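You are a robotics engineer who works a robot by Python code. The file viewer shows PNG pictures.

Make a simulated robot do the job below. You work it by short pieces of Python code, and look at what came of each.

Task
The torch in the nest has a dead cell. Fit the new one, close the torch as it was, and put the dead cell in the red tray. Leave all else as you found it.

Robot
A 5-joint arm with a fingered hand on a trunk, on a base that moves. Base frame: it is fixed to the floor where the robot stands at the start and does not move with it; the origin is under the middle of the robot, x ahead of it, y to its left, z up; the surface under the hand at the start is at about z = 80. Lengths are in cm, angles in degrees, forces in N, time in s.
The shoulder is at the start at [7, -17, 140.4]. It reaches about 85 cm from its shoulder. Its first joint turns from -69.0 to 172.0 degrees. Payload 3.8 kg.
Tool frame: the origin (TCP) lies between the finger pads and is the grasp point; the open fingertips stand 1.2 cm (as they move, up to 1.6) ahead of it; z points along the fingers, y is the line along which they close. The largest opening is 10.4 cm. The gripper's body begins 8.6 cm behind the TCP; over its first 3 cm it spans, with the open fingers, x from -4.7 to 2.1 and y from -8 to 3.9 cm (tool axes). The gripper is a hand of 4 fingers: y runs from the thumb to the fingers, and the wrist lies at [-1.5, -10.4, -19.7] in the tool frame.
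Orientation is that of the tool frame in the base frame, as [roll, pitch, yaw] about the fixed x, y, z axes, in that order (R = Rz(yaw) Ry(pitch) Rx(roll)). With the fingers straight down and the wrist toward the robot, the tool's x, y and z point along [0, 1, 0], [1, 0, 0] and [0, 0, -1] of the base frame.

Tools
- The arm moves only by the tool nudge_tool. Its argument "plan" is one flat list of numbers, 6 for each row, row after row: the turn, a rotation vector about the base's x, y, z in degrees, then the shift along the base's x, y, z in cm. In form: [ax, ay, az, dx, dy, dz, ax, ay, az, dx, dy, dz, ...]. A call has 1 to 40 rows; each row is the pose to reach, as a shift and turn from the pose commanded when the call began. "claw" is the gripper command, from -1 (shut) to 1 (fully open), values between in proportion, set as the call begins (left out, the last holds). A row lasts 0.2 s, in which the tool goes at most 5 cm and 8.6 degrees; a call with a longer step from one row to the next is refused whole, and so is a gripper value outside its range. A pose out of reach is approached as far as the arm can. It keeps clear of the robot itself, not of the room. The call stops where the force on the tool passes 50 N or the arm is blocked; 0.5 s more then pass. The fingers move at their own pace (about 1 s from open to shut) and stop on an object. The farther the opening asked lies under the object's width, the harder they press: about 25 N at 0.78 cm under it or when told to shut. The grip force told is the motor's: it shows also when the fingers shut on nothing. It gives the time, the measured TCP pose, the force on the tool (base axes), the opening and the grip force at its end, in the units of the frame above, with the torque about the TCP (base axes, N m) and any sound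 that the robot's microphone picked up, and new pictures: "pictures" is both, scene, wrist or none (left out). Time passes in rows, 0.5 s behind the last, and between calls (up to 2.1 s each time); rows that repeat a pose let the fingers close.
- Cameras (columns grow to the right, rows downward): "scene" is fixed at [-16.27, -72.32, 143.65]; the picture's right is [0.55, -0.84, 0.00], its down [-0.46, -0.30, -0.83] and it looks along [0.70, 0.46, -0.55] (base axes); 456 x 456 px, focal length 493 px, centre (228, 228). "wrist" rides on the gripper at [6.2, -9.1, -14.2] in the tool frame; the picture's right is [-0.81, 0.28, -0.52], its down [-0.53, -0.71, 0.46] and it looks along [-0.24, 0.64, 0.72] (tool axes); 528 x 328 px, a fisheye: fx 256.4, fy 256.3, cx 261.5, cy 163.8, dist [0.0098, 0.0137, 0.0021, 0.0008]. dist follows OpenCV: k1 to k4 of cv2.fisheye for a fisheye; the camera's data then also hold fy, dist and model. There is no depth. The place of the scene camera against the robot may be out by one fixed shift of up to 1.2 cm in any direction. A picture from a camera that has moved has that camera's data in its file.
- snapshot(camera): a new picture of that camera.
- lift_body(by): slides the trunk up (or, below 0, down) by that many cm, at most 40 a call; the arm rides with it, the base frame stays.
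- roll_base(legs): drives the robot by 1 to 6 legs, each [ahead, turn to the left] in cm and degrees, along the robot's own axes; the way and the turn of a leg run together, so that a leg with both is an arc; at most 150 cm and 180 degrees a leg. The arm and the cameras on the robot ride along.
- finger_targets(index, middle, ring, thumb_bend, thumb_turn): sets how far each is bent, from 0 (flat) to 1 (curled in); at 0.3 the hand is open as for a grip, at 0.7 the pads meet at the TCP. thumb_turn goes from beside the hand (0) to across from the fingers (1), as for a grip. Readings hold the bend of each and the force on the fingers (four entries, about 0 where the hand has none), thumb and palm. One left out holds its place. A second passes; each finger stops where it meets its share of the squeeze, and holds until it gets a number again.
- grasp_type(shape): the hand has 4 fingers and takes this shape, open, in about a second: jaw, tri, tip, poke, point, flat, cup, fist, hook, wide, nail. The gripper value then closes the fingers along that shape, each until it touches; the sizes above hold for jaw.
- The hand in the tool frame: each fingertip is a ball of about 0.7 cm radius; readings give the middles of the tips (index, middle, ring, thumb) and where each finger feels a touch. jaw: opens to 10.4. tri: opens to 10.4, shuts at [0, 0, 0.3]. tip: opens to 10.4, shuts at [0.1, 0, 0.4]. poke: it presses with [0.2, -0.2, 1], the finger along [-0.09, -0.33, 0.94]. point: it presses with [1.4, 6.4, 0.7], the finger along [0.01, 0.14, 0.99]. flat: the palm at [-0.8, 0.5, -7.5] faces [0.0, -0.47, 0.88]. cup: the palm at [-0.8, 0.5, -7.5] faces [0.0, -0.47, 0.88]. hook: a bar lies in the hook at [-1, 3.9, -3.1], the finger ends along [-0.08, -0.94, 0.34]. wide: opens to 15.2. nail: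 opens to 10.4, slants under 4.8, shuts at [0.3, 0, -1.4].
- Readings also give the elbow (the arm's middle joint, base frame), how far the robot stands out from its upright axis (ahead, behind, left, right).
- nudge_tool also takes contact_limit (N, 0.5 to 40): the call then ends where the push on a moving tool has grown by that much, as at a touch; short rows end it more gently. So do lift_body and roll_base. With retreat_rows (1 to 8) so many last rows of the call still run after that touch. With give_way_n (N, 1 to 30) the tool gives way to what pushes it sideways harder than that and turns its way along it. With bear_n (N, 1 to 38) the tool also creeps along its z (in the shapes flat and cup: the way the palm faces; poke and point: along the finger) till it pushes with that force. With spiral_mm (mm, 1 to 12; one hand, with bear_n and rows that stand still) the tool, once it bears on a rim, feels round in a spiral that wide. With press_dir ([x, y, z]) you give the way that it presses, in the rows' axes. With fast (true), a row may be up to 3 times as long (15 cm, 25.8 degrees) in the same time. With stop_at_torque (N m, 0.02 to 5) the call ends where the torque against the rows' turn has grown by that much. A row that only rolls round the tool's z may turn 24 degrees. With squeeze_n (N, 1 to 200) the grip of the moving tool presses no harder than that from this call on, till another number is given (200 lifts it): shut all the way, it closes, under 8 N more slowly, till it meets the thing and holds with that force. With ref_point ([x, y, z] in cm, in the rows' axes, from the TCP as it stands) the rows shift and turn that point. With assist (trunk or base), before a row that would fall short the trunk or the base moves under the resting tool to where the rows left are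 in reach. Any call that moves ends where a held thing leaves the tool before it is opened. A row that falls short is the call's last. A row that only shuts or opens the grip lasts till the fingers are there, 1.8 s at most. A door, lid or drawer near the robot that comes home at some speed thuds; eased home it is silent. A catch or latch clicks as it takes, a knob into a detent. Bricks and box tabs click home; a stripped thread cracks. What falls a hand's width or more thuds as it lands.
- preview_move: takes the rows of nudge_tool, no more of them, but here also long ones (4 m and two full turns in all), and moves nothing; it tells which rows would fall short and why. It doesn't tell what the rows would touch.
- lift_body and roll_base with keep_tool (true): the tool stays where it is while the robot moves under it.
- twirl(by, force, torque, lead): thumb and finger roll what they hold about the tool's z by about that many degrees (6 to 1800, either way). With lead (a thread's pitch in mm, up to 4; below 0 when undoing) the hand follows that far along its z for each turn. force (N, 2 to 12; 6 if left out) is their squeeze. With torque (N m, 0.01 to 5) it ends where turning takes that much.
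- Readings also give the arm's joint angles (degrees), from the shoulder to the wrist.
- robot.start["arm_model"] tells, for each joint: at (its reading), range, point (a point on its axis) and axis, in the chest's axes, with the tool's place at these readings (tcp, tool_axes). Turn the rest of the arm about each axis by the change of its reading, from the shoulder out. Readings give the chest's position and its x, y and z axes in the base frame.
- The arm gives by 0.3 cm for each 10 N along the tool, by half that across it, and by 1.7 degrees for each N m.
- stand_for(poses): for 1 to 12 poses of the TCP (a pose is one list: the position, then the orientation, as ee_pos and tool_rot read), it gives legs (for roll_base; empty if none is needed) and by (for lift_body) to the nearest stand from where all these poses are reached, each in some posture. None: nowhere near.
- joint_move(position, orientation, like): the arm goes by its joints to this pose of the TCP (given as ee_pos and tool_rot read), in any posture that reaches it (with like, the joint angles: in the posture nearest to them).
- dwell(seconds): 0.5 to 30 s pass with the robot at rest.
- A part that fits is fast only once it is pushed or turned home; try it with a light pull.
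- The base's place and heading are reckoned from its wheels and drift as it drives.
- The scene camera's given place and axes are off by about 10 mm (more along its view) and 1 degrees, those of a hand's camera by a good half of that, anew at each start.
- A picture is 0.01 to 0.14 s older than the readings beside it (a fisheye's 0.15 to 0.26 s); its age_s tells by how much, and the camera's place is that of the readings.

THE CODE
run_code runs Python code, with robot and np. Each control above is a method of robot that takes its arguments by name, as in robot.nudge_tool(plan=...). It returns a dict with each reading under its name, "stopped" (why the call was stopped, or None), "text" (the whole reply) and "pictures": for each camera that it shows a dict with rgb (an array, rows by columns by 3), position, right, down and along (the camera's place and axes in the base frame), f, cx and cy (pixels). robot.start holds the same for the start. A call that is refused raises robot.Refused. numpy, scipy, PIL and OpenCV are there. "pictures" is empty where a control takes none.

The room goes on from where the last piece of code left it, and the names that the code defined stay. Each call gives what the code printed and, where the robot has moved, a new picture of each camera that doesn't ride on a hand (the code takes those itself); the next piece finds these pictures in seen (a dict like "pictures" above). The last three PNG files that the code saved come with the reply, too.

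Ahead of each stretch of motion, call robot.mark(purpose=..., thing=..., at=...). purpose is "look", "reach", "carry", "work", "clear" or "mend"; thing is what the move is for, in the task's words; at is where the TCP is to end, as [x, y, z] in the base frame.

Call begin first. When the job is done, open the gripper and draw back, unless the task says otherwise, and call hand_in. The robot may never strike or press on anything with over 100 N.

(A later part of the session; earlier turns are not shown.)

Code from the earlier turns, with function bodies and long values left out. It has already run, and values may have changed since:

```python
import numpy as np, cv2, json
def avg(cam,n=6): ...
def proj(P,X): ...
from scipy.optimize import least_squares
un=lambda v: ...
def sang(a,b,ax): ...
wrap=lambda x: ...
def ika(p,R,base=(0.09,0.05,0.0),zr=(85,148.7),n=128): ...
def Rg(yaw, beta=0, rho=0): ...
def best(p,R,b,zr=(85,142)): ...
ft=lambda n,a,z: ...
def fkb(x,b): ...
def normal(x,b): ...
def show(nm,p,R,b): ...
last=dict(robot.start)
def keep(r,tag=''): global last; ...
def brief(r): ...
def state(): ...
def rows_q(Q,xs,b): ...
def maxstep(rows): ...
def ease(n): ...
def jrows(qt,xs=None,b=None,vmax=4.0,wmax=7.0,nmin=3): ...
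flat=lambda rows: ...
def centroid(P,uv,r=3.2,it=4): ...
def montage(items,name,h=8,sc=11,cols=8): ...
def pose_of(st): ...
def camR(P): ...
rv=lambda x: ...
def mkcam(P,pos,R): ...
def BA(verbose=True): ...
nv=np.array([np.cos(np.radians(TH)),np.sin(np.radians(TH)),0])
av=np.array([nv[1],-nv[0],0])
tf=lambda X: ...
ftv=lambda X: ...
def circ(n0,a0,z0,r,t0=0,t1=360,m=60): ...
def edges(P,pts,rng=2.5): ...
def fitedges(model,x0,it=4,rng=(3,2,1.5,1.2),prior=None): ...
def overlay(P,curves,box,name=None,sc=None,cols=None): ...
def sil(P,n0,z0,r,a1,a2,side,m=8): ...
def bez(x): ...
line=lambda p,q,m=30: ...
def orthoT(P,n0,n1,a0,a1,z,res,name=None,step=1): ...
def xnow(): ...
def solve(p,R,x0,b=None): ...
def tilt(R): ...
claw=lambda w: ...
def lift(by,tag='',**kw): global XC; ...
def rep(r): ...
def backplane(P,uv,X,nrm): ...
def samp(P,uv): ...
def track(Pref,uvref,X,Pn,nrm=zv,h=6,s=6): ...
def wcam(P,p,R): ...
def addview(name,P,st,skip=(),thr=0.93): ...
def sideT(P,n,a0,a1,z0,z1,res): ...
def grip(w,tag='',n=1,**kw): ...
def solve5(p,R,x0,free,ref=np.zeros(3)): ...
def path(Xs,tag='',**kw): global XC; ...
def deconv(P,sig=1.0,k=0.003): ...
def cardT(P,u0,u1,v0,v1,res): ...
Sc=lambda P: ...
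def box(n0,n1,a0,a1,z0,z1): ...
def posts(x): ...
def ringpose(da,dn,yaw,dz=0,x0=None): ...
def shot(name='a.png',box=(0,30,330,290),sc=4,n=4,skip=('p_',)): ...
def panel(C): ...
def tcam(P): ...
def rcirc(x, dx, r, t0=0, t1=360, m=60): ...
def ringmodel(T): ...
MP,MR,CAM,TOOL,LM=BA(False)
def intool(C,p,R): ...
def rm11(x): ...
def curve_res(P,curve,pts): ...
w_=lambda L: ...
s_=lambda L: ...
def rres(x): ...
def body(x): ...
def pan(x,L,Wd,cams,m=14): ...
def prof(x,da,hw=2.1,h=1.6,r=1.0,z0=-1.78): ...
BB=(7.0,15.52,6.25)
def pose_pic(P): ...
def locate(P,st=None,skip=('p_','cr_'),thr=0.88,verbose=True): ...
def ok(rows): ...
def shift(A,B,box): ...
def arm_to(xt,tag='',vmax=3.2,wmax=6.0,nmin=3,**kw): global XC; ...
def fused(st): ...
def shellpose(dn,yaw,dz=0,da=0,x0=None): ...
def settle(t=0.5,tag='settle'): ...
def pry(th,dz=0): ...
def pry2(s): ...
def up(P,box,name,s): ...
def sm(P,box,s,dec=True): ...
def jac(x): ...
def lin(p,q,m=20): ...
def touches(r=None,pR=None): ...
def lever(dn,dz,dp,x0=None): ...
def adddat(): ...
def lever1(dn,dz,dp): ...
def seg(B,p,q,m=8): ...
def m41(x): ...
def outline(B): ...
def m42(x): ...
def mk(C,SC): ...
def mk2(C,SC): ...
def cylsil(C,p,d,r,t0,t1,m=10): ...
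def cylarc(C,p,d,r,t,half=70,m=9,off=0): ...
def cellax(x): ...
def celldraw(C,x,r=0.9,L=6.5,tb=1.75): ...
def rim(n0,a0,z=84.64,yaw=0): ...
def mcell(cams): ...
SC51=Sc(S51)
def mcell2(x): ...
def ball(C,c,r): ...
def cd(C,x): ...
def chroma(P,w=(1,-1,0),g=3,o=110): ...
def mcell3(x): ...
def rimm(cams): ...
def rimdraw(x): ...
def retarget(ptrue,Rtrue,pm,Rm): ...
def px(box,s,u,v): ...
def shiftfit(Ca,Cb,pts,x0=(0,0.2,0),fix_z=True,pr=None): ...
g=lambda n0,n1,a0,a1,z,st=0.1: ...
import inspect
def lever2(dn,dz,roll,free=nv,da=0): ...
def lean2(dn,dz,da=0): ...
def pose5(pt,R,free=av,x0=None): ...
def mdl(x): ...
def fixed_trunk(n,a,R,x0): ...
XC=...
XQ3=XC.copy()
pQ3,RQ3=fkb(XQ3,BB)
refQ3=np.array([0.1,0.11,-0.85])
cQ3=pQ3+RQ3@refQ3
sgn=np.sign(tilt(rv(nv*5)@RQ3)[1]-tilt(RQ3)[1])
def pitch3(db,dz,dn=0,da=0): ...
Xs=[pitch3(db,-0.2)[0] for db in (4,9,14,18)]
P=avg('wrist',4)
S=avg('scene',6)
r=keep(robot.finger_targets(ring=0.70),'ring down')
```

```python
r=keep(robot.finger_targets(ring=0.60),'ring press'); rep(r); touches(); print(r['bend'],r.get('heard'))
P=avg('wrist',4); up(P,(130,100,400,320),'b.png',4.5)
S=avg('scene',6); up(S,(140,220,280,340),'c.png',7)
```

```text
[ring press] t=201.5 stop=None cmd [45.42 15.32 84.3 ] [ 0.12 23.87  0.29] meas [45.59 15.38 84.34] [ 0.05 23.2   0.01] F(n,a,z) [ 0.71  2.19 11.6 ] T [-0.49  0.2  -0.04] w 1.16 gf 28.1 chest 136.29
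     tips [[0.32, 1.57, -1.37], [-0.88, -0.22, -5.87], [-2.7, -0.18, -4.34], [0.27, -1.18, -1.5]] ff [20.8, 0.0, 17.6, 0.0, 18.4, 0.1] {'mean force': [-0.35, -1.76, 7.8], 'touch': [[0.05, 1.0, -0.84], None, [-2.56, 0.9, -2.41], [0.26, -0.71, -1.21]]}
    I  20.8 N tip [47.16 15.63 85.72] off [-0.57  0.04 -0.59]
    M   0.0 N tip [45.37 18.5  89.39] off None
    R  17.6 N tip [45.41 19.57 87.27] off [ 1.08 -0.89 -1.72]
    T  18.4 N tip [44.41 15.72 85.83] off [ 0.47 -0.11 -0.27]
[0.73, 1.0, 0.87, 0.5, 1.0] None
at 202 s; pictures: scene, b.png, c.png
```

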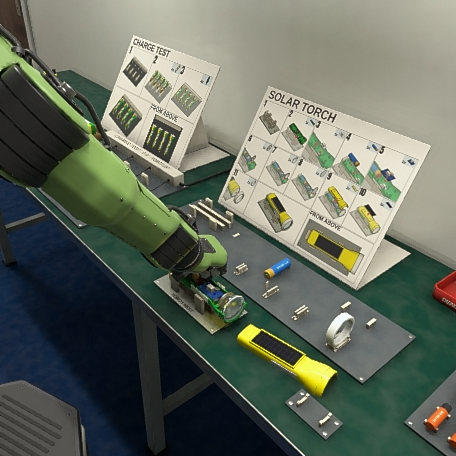

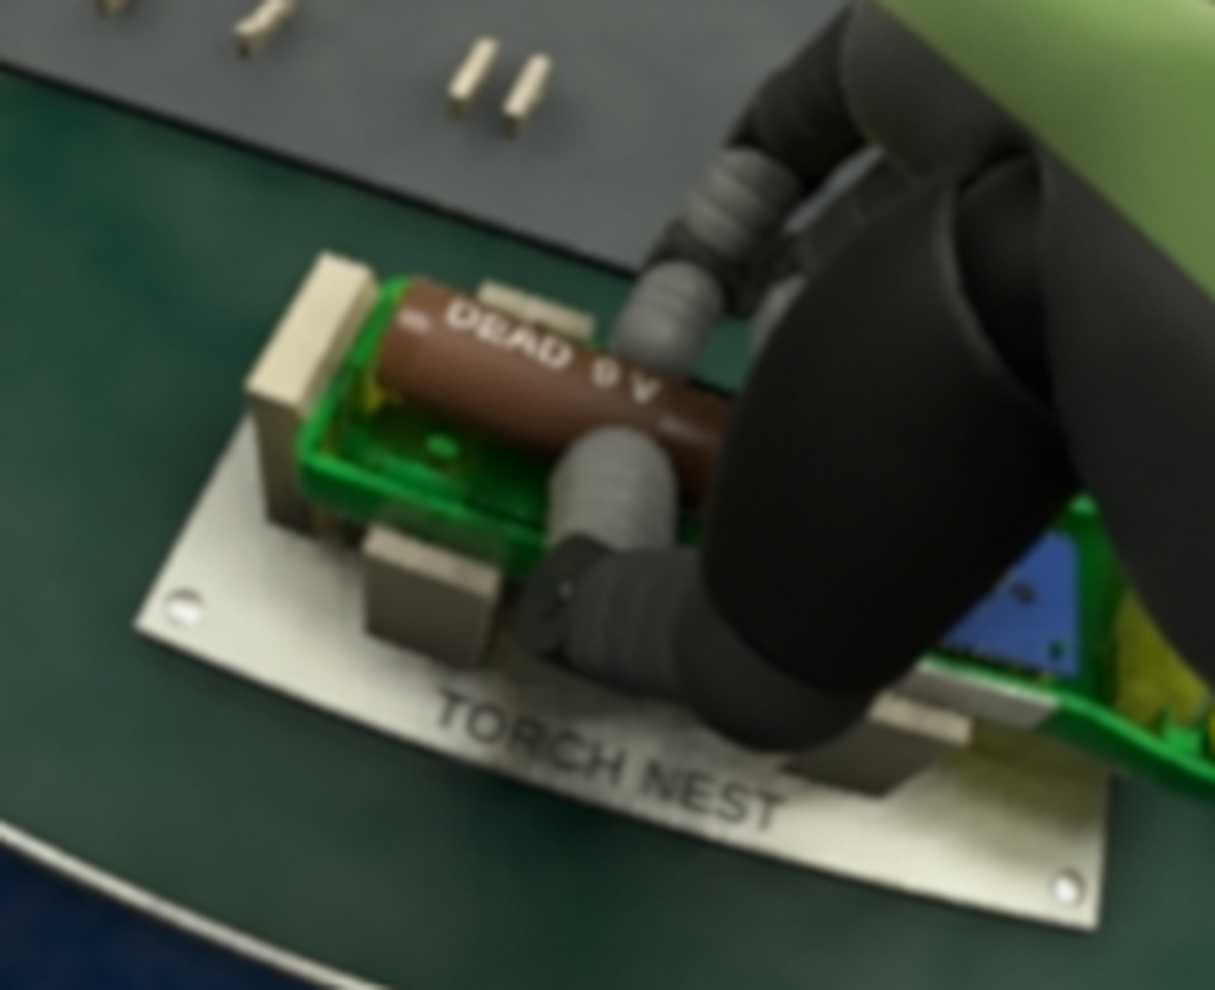

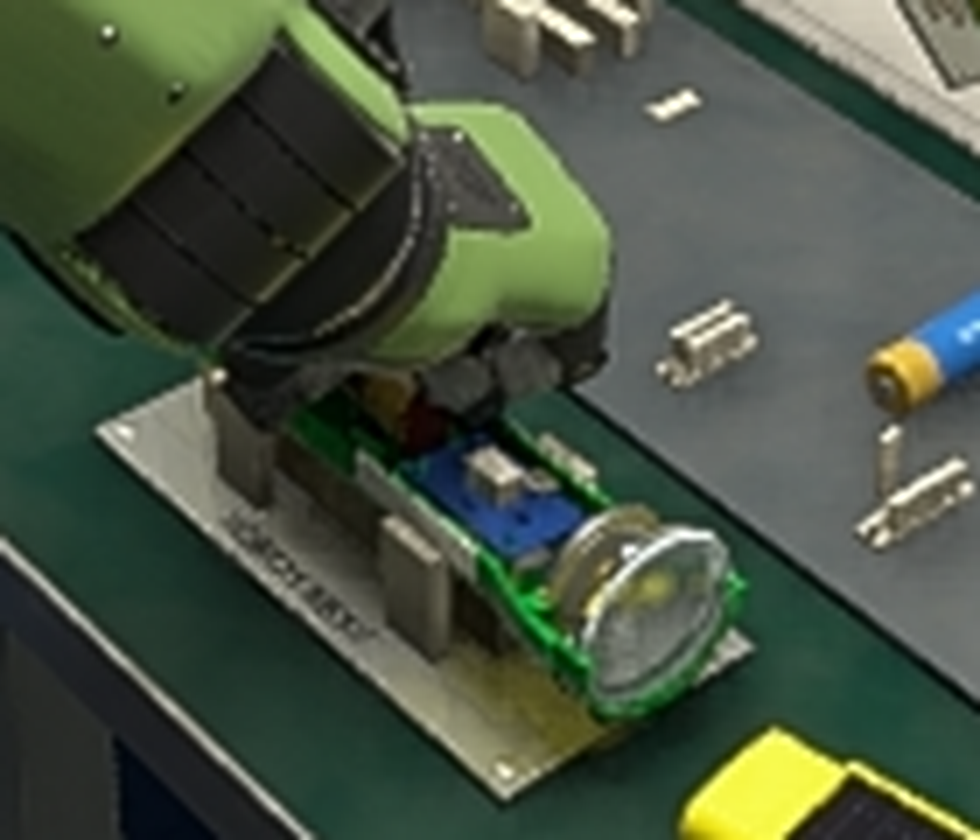

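```python
print(last['text'])
P=avg('wrist',10); up(P,(180,140,320,250),'a.png',8.5)
Pl=dict(P); Pl['rgb']=np.uint8(255*(np.clip(P['rgb']/255.,0,1))**0.55); up(Pl,(180,140,320,250),'b.png',8.5)
S=avg('scene',12); Sl=dict(S); Sl['rgb']=np.uint8(255*(np.clip(S['rgb']/255.,0,1))**0.6); up(Sl,(160,255,255,330),'c.png',12)
```

```text
t: 201.5
ee_pos: [39.78, -27.11, 84.35]
tool_rot: [180.0, -23.2, 74.4]
wrist_force: [0.1, -2.3, 11.6]
mean force: [-0.35, -1.76, 7.8]
torque: [-0.53, -0.06, -0.04]
grip_width: 1.16
grip_force: 28.1
shape: fingers
bend: [0.73, 1.0, 0.87, 0.5, 1.0]
finger forces: [20.8, 0.0, 17.6, 0.0, 18.4, 0.1]
fingertips: [[0.32, 1.57, -1.37], [-0.88, -0.22, -5.87], [-2.7, -0.18, -4.34], [0.27, -1.18, -1.5]]
touch: [[0.05, 1.0, -0.84], -, [-2.56, 0.9, -2.41], [0.26, -0.71, -1.21]]
joint angles: [-49.4, 63.9, 0.0, 89.1, 0.0, 5.3, 95.1]
elbow: [9.71, -32.21, 124.43]
trunk travel left (down, up): [-81.6, 12.4]
robot x, y, heading: [7.28, 15.46, 6.0]
stands out: [33.1, 27.2, 30.9, 56.4]
chest position: [6.64, 15.7, 136.29]
chest axes: [[0.994, 0.1095, 0.0011], [-0.1095, 0.994, -0.0008], [-0.0012, 0.0007, 1.0]]
at 202 s; pictures: a.png, b.png, c.png
```

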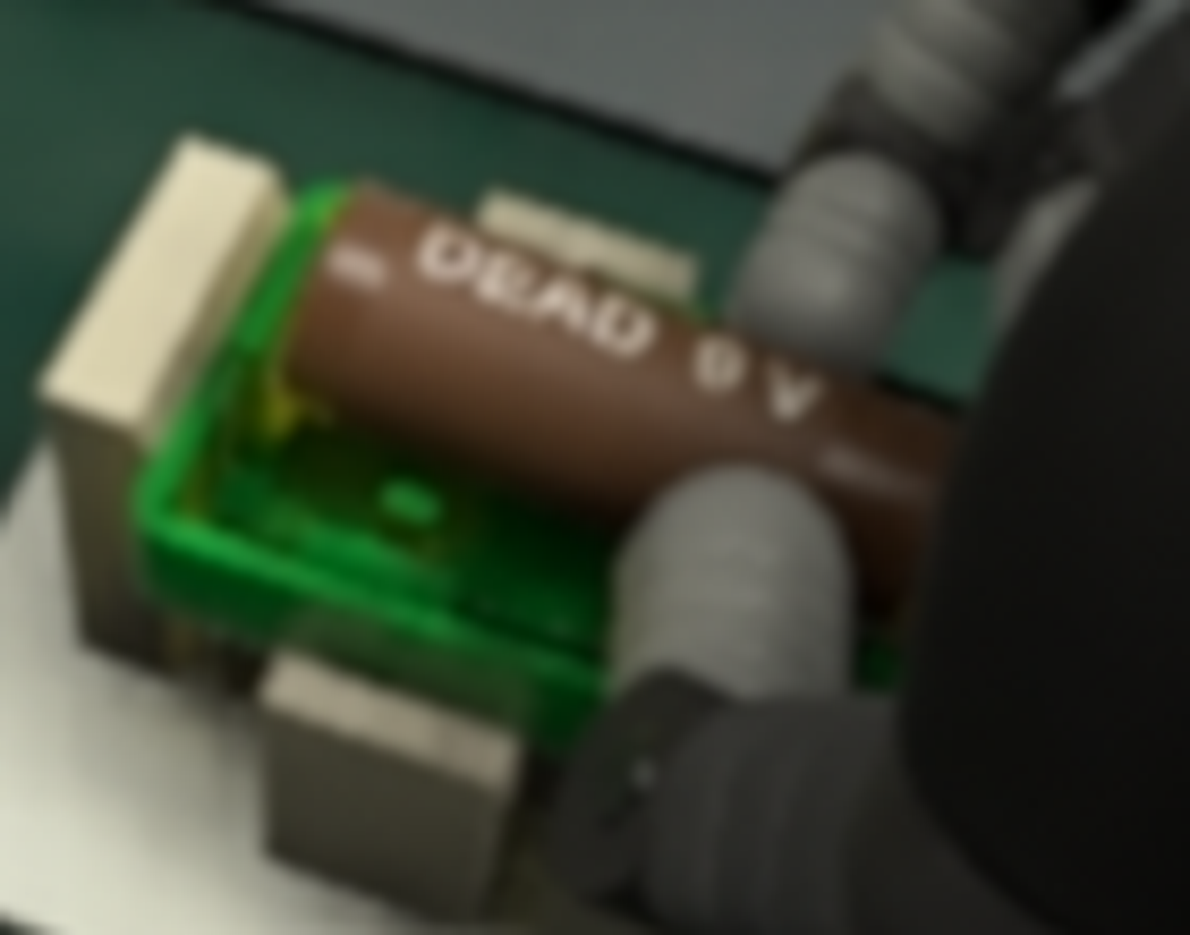

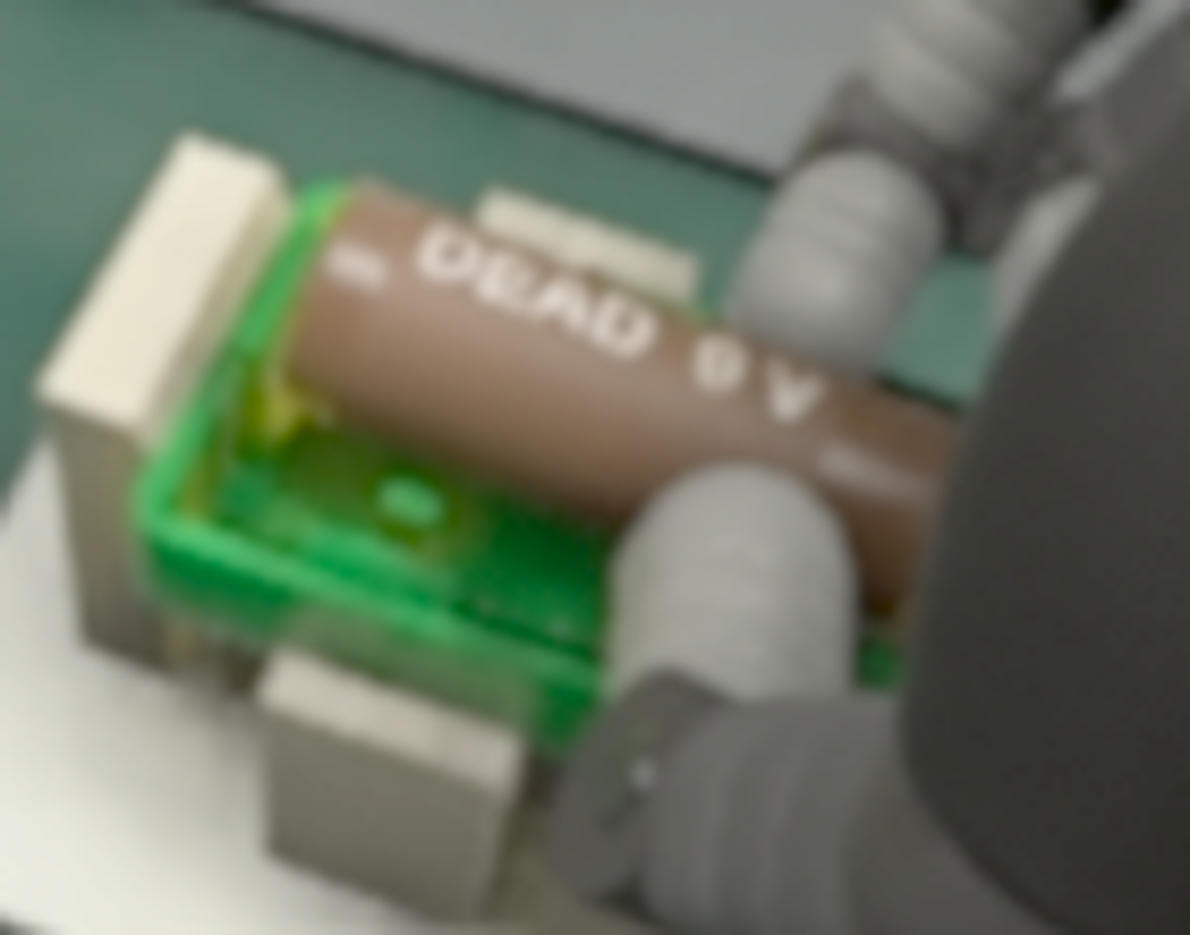

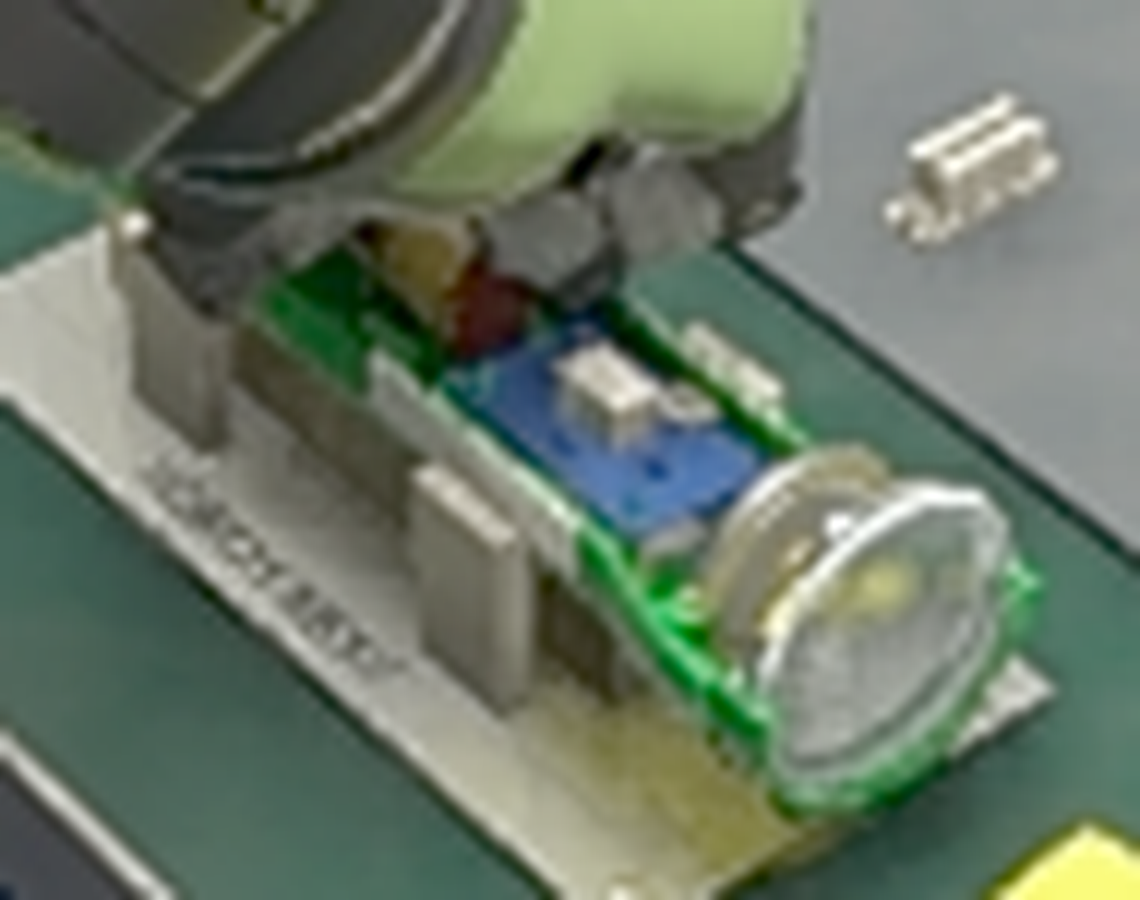

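```python
print([k for k in LM])
C,p,R=locate(P,last,thr=0.75)
def box(n0,n1,a0,a1,z): return np.array([ft(n0,a0,z),ft(n1,a0,z),ft(n1,a1,z),ft(n0,a1,z),ft(n0,a0,z)])
nest=[box(43.0,43.5,12.3,14.3,83.9),box(48.1,48.6,12.3,14.3,83.9),box(43.0,43.5,19.9,21.95,83.9)]
pm,Rm=fused(last); Cf=wcam(P,pm,Rm)
pin=pm+Rm@np.array([0.15,0.15,-1.0]); print(tf(pin))
for nm,CC in (('a.png',Cf),):
    overlay(CC,nest+celldraw(CC,[45.74,15.1,85.35,0,-4])+rimdraw([45.7,17.7,84.64,0.0,2.05]),(170,130,400,300),nm,5)
SCn=Sc(S); overlay(SCn,celldraw(SCn,[45.74,15.1,85.35,0,-4])+rimdraw([45.7,17.7,84.64,0.0,2.05]),(160,255,255,330),'b.png',12)
for nm,pts in (('PCB',g(44.4,47.2,20.3,23.2,85.0)),): print(nm,shiftfit(SC51,SCn,pts,x0=(0,-0.4,0)))
```

```text
['m_nl', 'm_fl', 'm_nr', 'm_fr', 'n_nl', 'n_nr', 's1', 's2', 's3', 's4', 'm2', 'card_bl', 'card_br', 'p_fl', 'p_fr', 'p_nr', 'p_nl', 'nc_nl', 'nc_nr', 'mc_nl', 'mc_nr', 'r_sw', 'r_v1', 'r_v2', 'r_pcb', 'r_lens', 'r_blk', 't1', 'blk1', 'blk2', 'post', 'cr_nl', 'cr_nr']
locate 12 pts med 0.20 bad [('m_fl', np.float64(2.6)), ('mc_nl', np.float64(0.9))] [45.54 15.23 84.4 ] [ 0.01 23.22  0.2 ] | reading [45.6  15.26 84.38] [ 0.07 23.37 -0.2 ]
[45.74 15.64 85.32]
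PCB (array([ 0. , -0.4,  0. ]), np.float64(0.5850479467798303))
at 202 s; pictures: a.png, b.png
```

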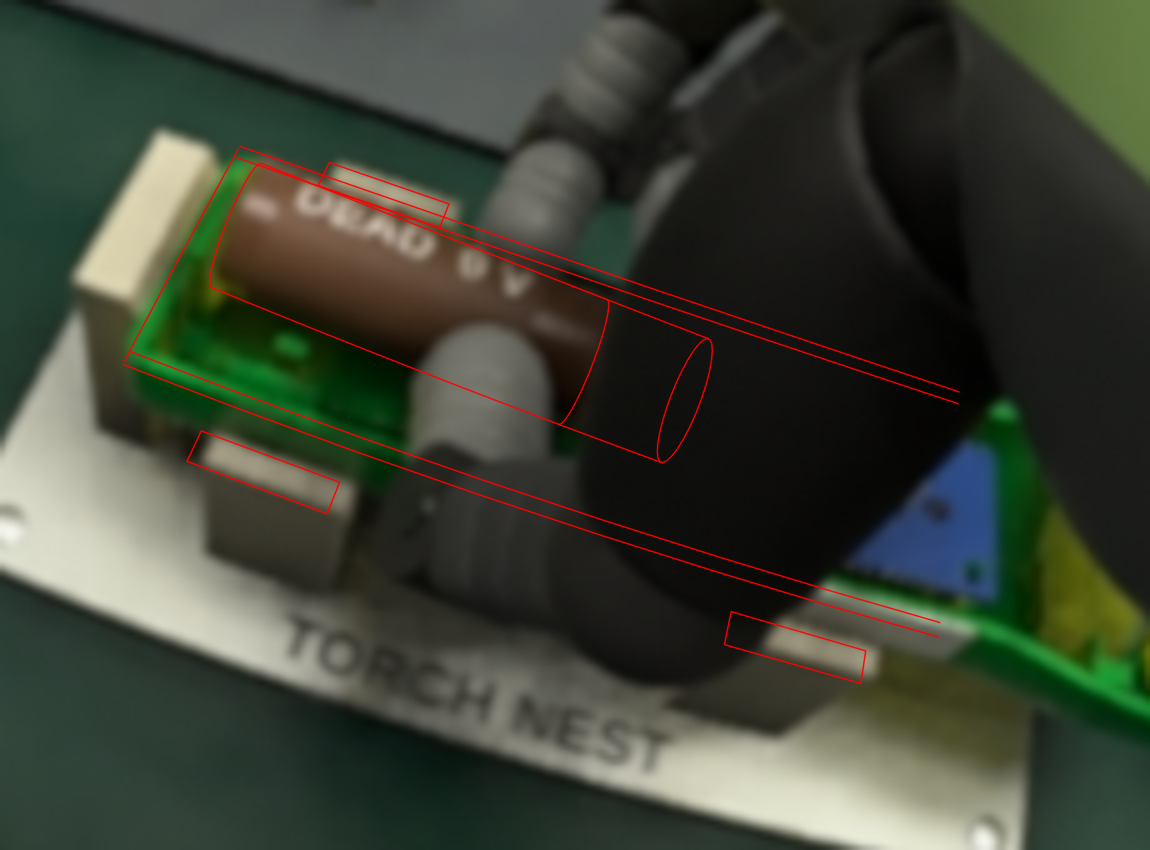

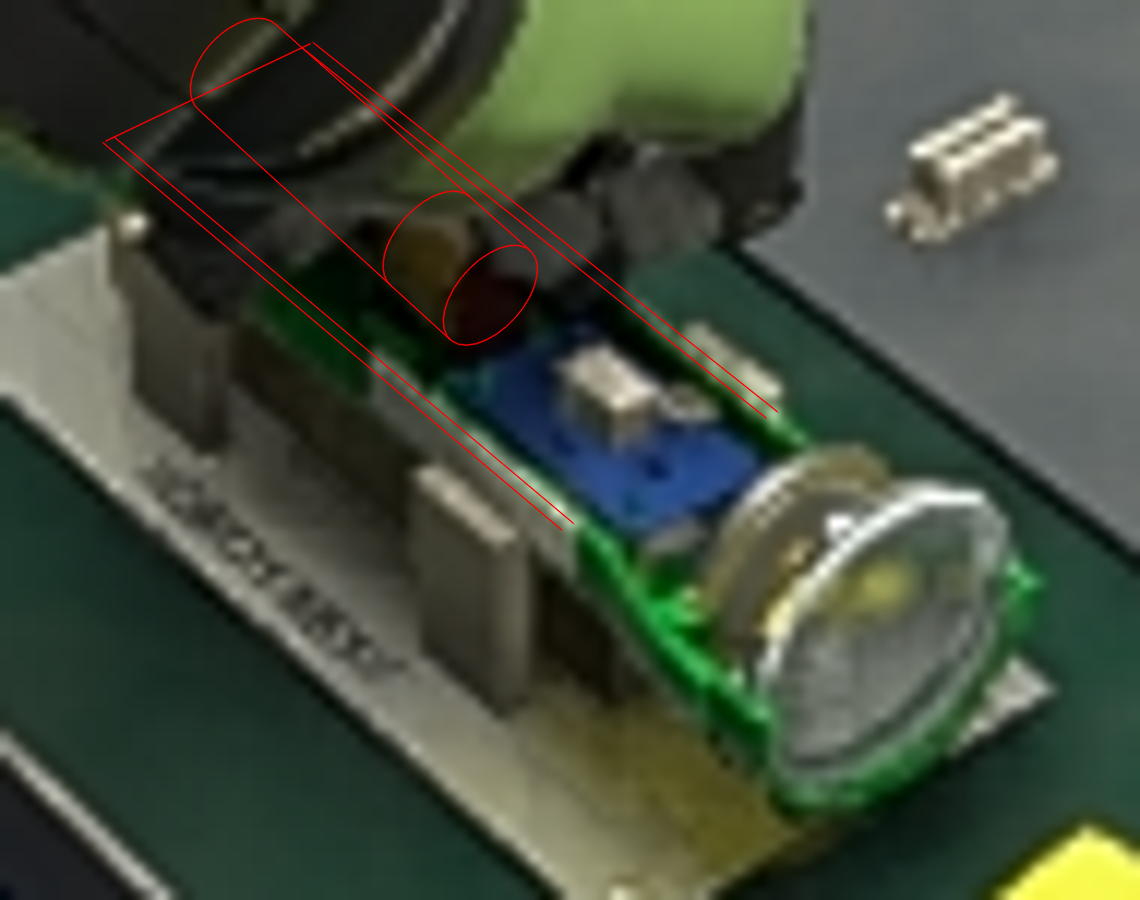

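```python
robot.mark(purpose='carry',thing='dead cell',at=ft(45.6,15.4,85.5).round(1).tolist())
r=lift(1.0,'lift cell'); touches(); print(r.get('heard'))
P=avg('wrist',6); up(P,(130,100,400,320),'b.png',4.5)
S=avg('scene',6); up(S,(140,220,280,340),'c.png',7)
```

```text
[lift cell] t=202.5 stop=None cmd [45.42 15.32 85.3 ] [ 0.12 23.87  0.29] meas [45.37 15.28 85.18] [ 0.26 23.98  0.05] F(n,a,z) [-0.19  1.92 -1.2 ] T [ 0.01 -0.01  0.02] w 1.16 gf 20.3 chest 137.17
     tips [[0.32, 1.43, -1.32], [-0.88, -0.22, -5.87], [-2.54, 1.58, -2.43], [0.27, -1.18, -1.5]] ff [20.8, 0.0, 0.0, 0.0, 20.0, 0.0] {'touch': [[0.02, 0.96, -0.95], None, None, [0.23, -0.68, -1.19]]}
    I  20.8 N tip [46.81 15.52 86.51] off [-0.47  0.12 -0.46]
    M   0.0 N tip [45.17 18.47 90.19] off None
    R   0.0 N tip [46.96 18.59 86.36] off None
    T  20.0 N tip [44.2  15.64 86.67] off [ 0.5  -0.09 -0.3 ]
None
at 203 s; pictures: scene, b.png, c.png
```

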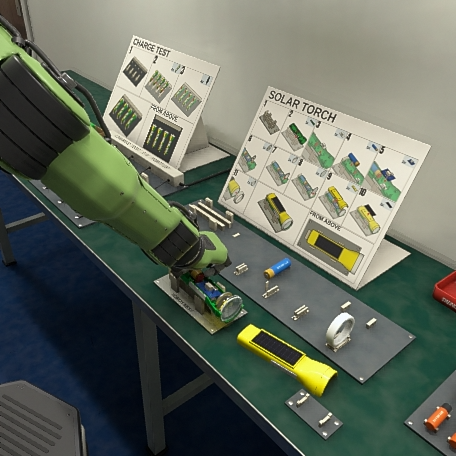

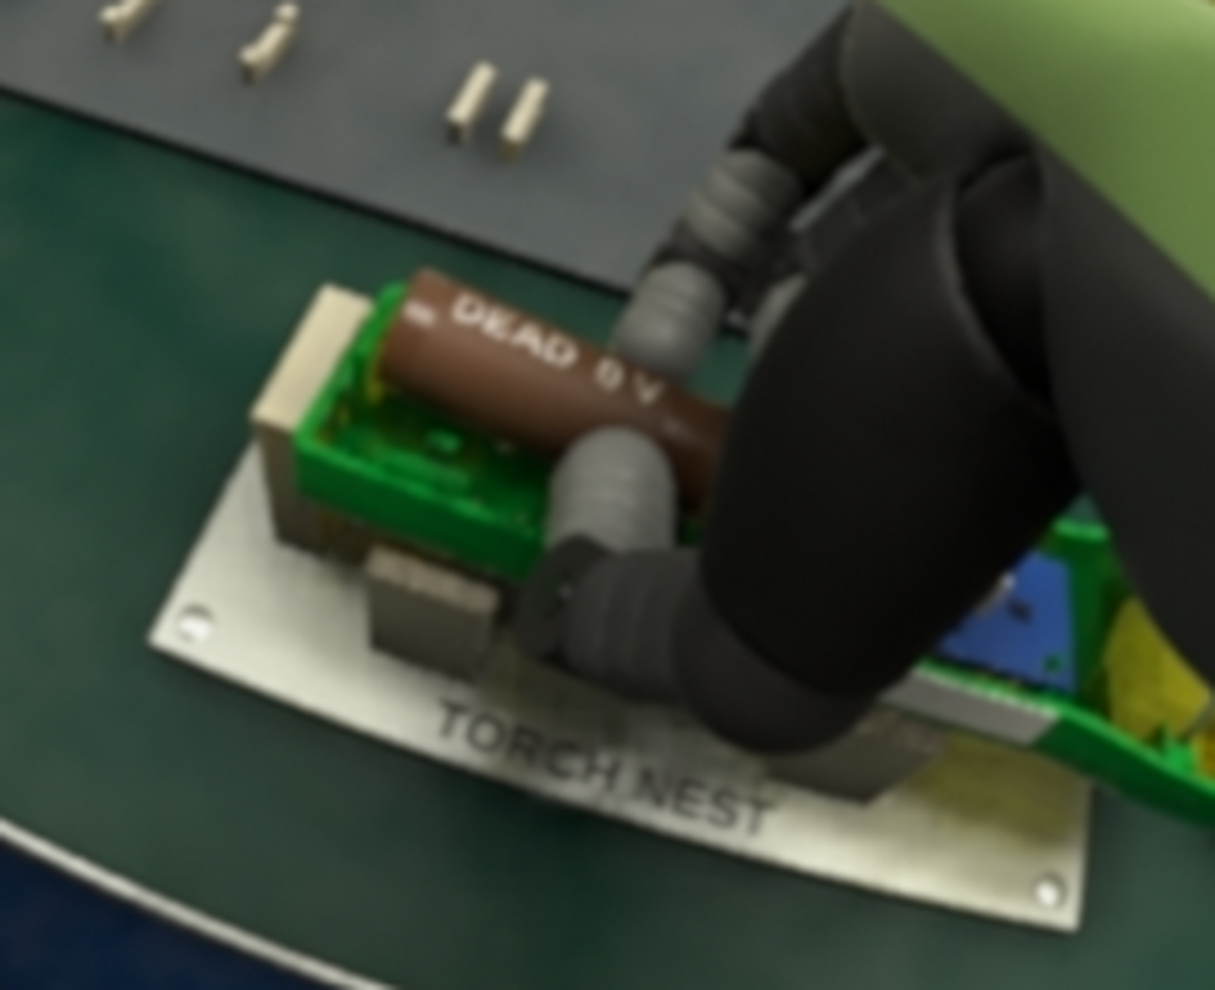

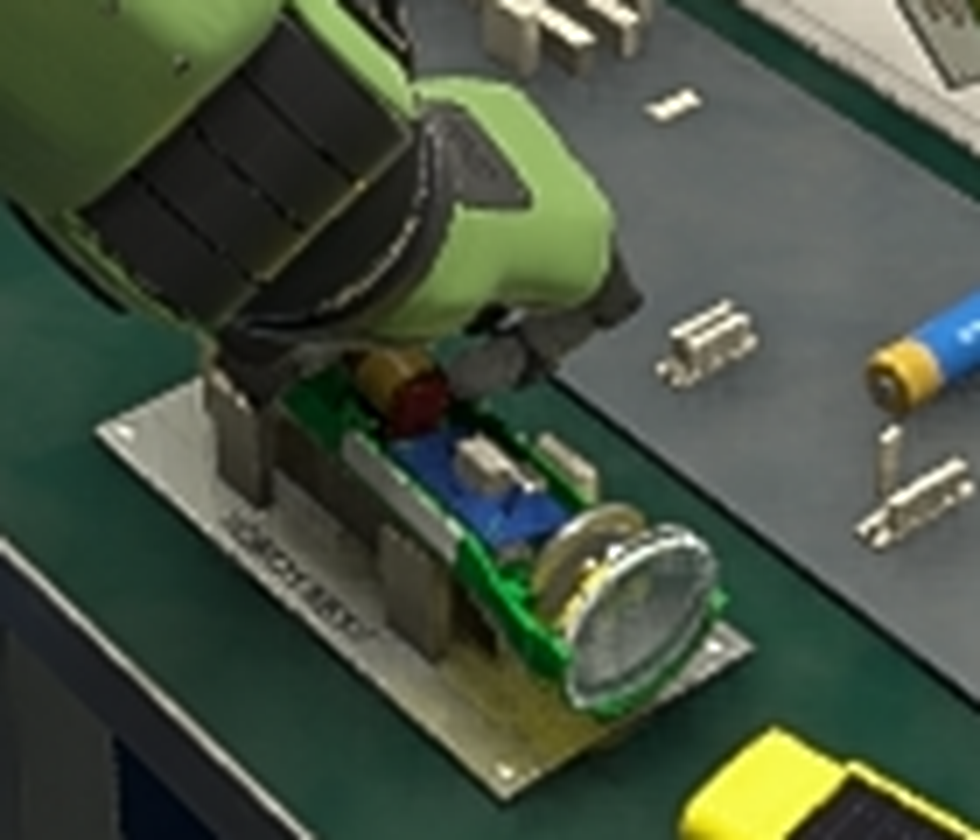

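```python
P=avg('wrist',12); C,p,R=locate(P,last,thr=0.75)
def gam(P,gm=0.6):
    Q=dict(P); Q['rgb']=np.uint8(255*(np.clip(P['rgb']/255.,0,1))**gm); return Q
up(gam(P),(180,140,320,250),'a.png',8.5)
S=avg('scene',12); SCn=Sc(S); up(gam(S),(160,255,255,330),'c.png',12)
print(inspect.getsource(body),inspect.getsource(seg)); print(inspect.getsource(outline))
touches(pR=(p,R))
```

```text
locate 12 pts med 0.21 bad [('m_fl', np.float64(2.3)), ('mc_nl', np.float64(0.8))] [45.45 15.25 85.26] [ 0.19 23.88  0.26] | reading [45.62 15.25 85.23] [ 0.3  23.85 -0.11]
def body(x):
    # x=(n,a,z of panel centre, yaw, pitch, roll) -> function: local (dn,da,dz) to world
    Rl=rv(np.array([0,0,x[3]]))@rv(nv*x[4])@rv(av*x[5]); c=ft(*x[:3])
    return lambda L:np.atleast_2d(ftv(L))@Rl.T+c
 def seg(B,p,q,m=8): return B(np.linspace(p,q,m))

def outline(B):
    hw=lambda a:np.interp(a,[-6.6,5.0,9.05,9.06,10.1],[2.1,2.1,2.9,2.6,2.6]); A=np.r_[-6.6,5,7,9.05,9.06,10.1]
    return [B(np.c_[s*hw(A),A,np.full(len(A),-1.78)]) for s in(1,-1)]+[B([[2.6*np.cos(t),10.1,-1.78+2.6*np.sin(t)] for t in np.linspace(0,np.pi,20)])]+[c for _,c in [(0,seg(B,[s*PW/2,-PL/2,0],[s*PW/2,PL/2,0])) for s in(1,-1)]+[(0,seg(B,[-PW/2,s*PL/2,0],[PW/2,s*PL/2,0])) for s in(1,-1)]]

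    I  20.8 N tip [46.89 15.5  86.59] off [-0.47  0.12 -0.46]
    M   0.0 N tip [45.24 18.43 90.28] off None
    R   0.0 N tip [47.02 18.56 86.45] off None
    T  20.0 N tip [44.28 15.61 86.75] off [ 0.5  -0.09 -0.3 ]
at 203 s; pictures: a.png, c.png
```

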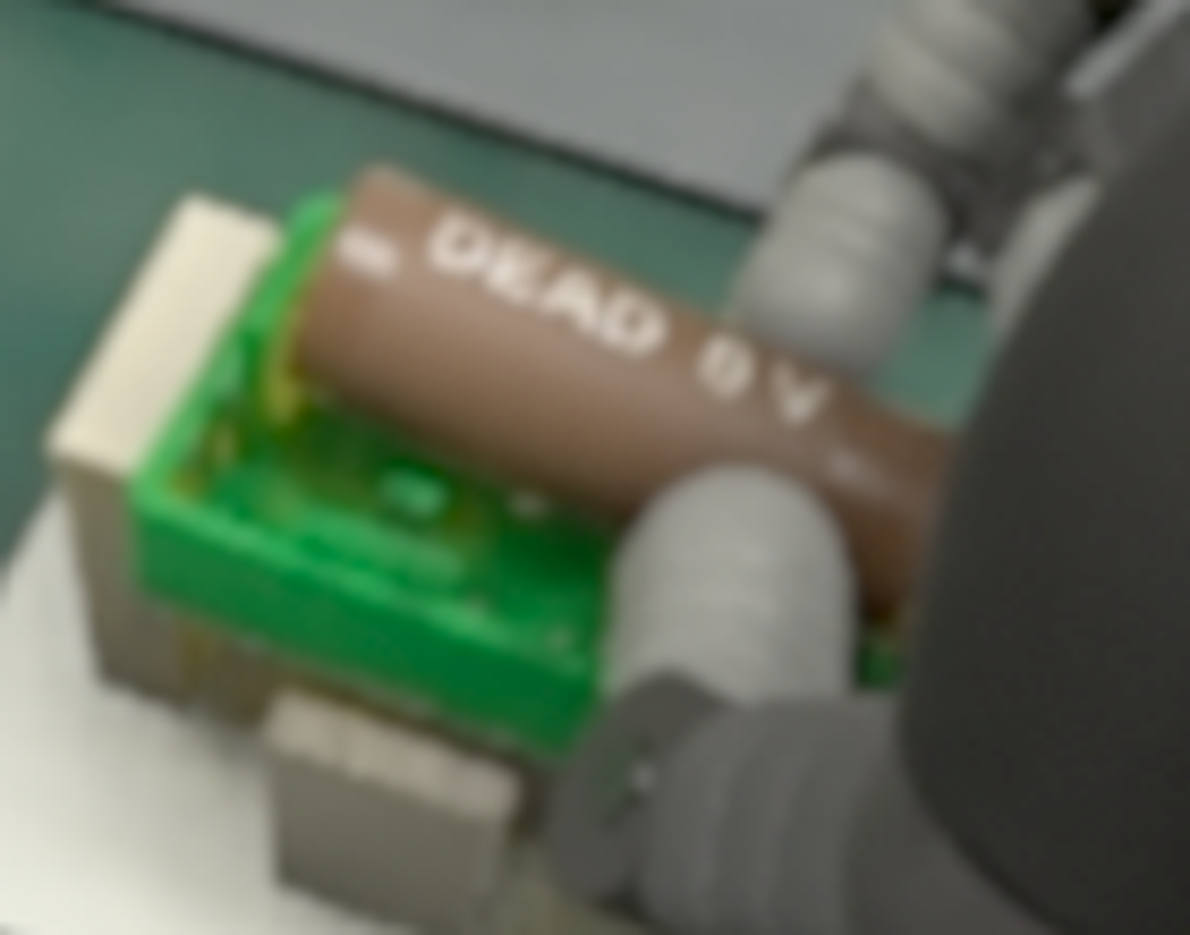

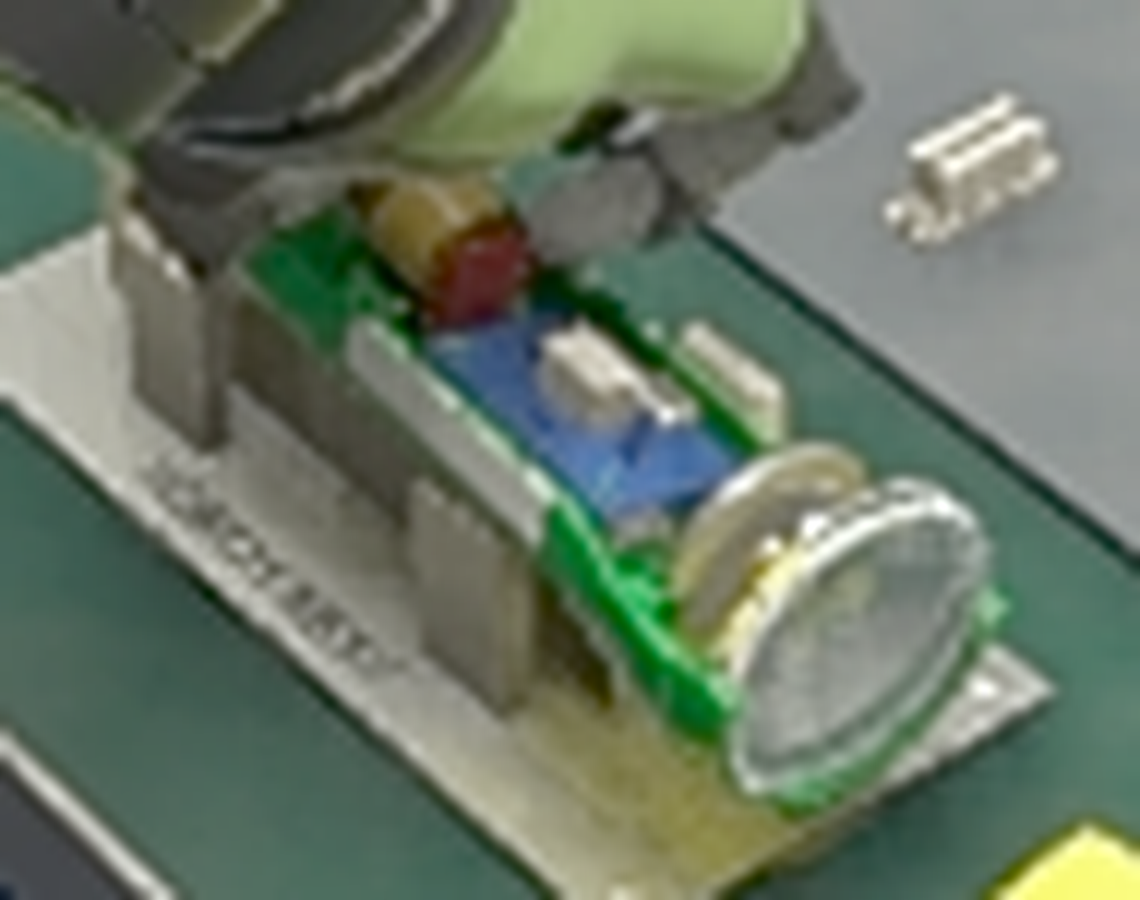

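```python
def lowcurves(x):
    B=body(x); hw=lambda a:np.interp(a,[-6.7,5.0,9.05,9.06,10.1],[2.05,2.05,2.9,2.6,2.6]); A=np.r_[-6.7,5,7,9.05,9.06,10.1]
    cs=[B(np.c_[s*hw(A),A,0*A]) for s in(1,-1)]+[seg(B,[-2.05,-6.7,0],[2.05,-6.7,0])]
    cs+=[B([[2.45*np.cos(t),10.0,2.45*np.sin(t)] for t in np.linspace(0,2*np.pi,40)])]
    cs+=[B([[-0.65,0.85,0.0],[-0.65,0.85,0.8],[0.65,0.85,0.8],[0.65,0.85,0]])]
    return cs
def dline(Cc,a,b,uv):
    u=proj(Cc,np.linspace(a,b,60)); d=np.linalg.norm(u-uv,axis=1); i=min(max(d.argmin(),1),58); t=un(u[i+1]-u[i-1]); return (uv-u[i])@np.array([-t[1],t[0]])
W=lambda u,v:np.array([180+u/8.5,140+v/8.5]); Sx=lambda u,v:np.array([160+u/12,255+v/12])
def res(x):
    B=body(x); r=[]
    r+=list(proj(C,B([-2.05,-6.7,0]))[0]-W(132,498)); r+=list(0.5*(proj(C,B([2.05,-6.7,0]))[0]-W(318,180)))
    r+=[dline(C,B([-2.05,-6.7,0])[0],B([-2.05,5,0])[0],W(590,690))]
    r+=list(2*(proj(SCn,B([-2.05,5,0]))[0]-Sx(548,510))); r+=[2*dline(SCn,B([-2.05,-6.7,0])[0],B([-2.05,5,0])[0],Sx(365,330))]
    r+=list(2*(proj(SCn,B([0,10.0,0]))[0]-Sx(858,638))); r+=list(1*(proj(SCn,B([2.85,9.05,0]))[0]-Sx(1003,605)))
    return np.array(r)
s=least_squares(res,[45.5,17.7,85.2,0,0,15]); xs_=s.x; print(xs_.round(2),s.fun.round(1))
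pin=p+R@np.array([0.15,0.15,-1.0]); print('pinch',tf(pin))
cc=[45.55,15.1,86.3,0,-5.5]
overlay(gam(C),lowcurves(xs_)+celldraw(C,cc),(170,130,420,310),'a.png',5)
overlay(gam(SCn),lowcurves(xs_)+celldraw(SCn,cc),(160,255,255,330),'b.png',12)
B=body(xs_); print('seat ends',tf(B([0,-6.05,0.16])[0]),tf(B([0,0.45,0.16])[0]))
```

```text
[46.22 17.24 84.05 -3.8  -2.04 -9.23] [-0.2 -0.5  0.9  2.1  0.8 -0.2 -0.8 -0.9  1.   2.1 -2.1 -3.6]
pinch [45.6  15.52 86.24]
seat ends [46.65 11.21 84.  ] [46.22 17.69 84.23]
at 203 s; pictures: a.png, b.png
```

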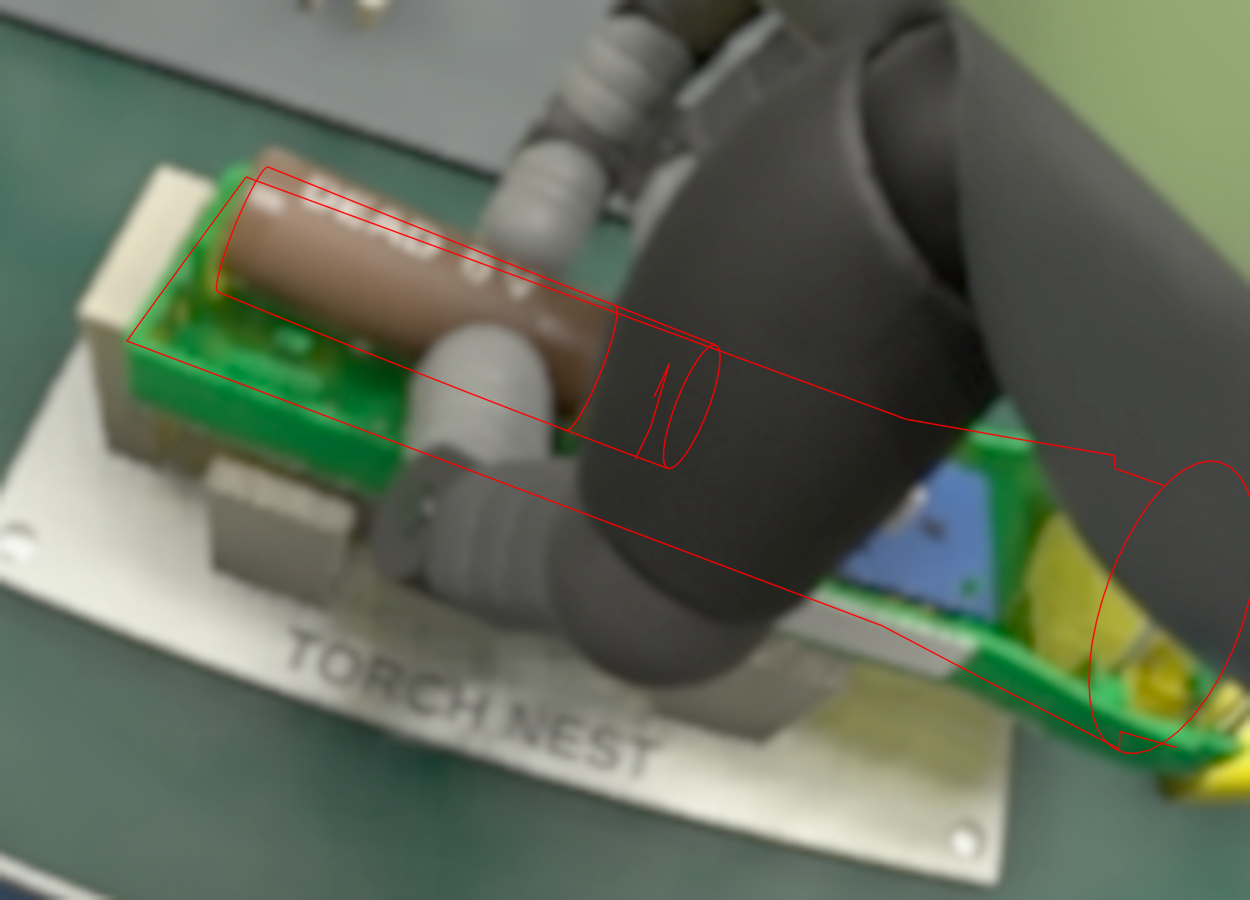

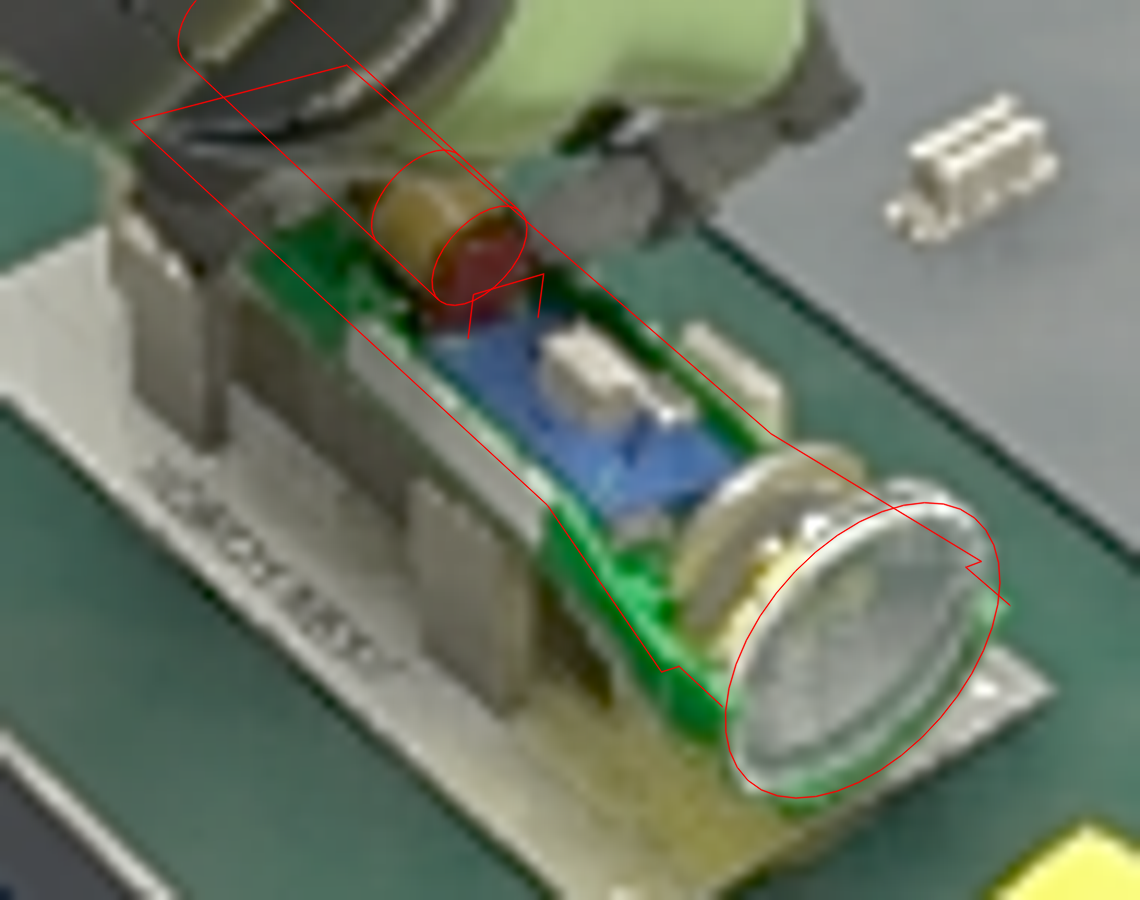

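```python
robot.mark(purpose='mend',thing='torch lower shell',at=ft(45.45,15.25,84.6).round(1).tolist())
r=keep(robot.finger_targets(ring=0.78),'ring back'); rep(r); touches(); print(r['bend'])
if r['finger forces'][0]>10 and r['finger forces'][2]<3:
    r=lift(-0.65,'shell onto rails'); touches()
P=avg('wrist',6); up(gam(P),(130,100,400,320),'b.png',4.5)
S=avg('scene',8); up(gam(S),(160,255,255,330),'c.png',12)
```

```text
[ring back] t=204.2 stop=None cmd [45.42 15.32 85.3 ] [ 0.12 23.87  0.29] meas [45.56 15.14 85.43] [ 0.27 23.91 -0.28] F(n,a,z) [ 3.01 -0.74  1.4 ] T [-0.03 -0.    0.1 ] w 1.16 gf 26.1 chest 137.26
     tips [[0.34, 1.35, -1.4], [-0.88, -0.22, -5.87], [-2.68, 0.68, -1.12], [0.54, -1.24, -1.55]] ff [18.5, 0.1, 10.7, 0.0, 23.8, 0.0] {'mean force': [3.42, -3.74, 1.23], 'touch': [[0.45, 0.89, -0.89], None, [-2.7, 0.63, -1.1], [0.28, -0.96, -1.14]], 'heard': 'pop'}
    I  18.5 N tip [46.91 15.38 86.84] off [-0.46 -0.3  -0.42]
    M   0.1 N tip [45.37 18.32 90.44] off None
    R  10.7 N tip [46.25 18.04 85.36] off [-0.05  0.01 -0.03]
    T  23.8 N tip [44.32 15.28 87.07] off [ 0.28  0.07 -0.48]
[0.73, 1.0, 0.73, 0.5, 1.0]
at 204 s; pictures: scene, b.png, c.png
```

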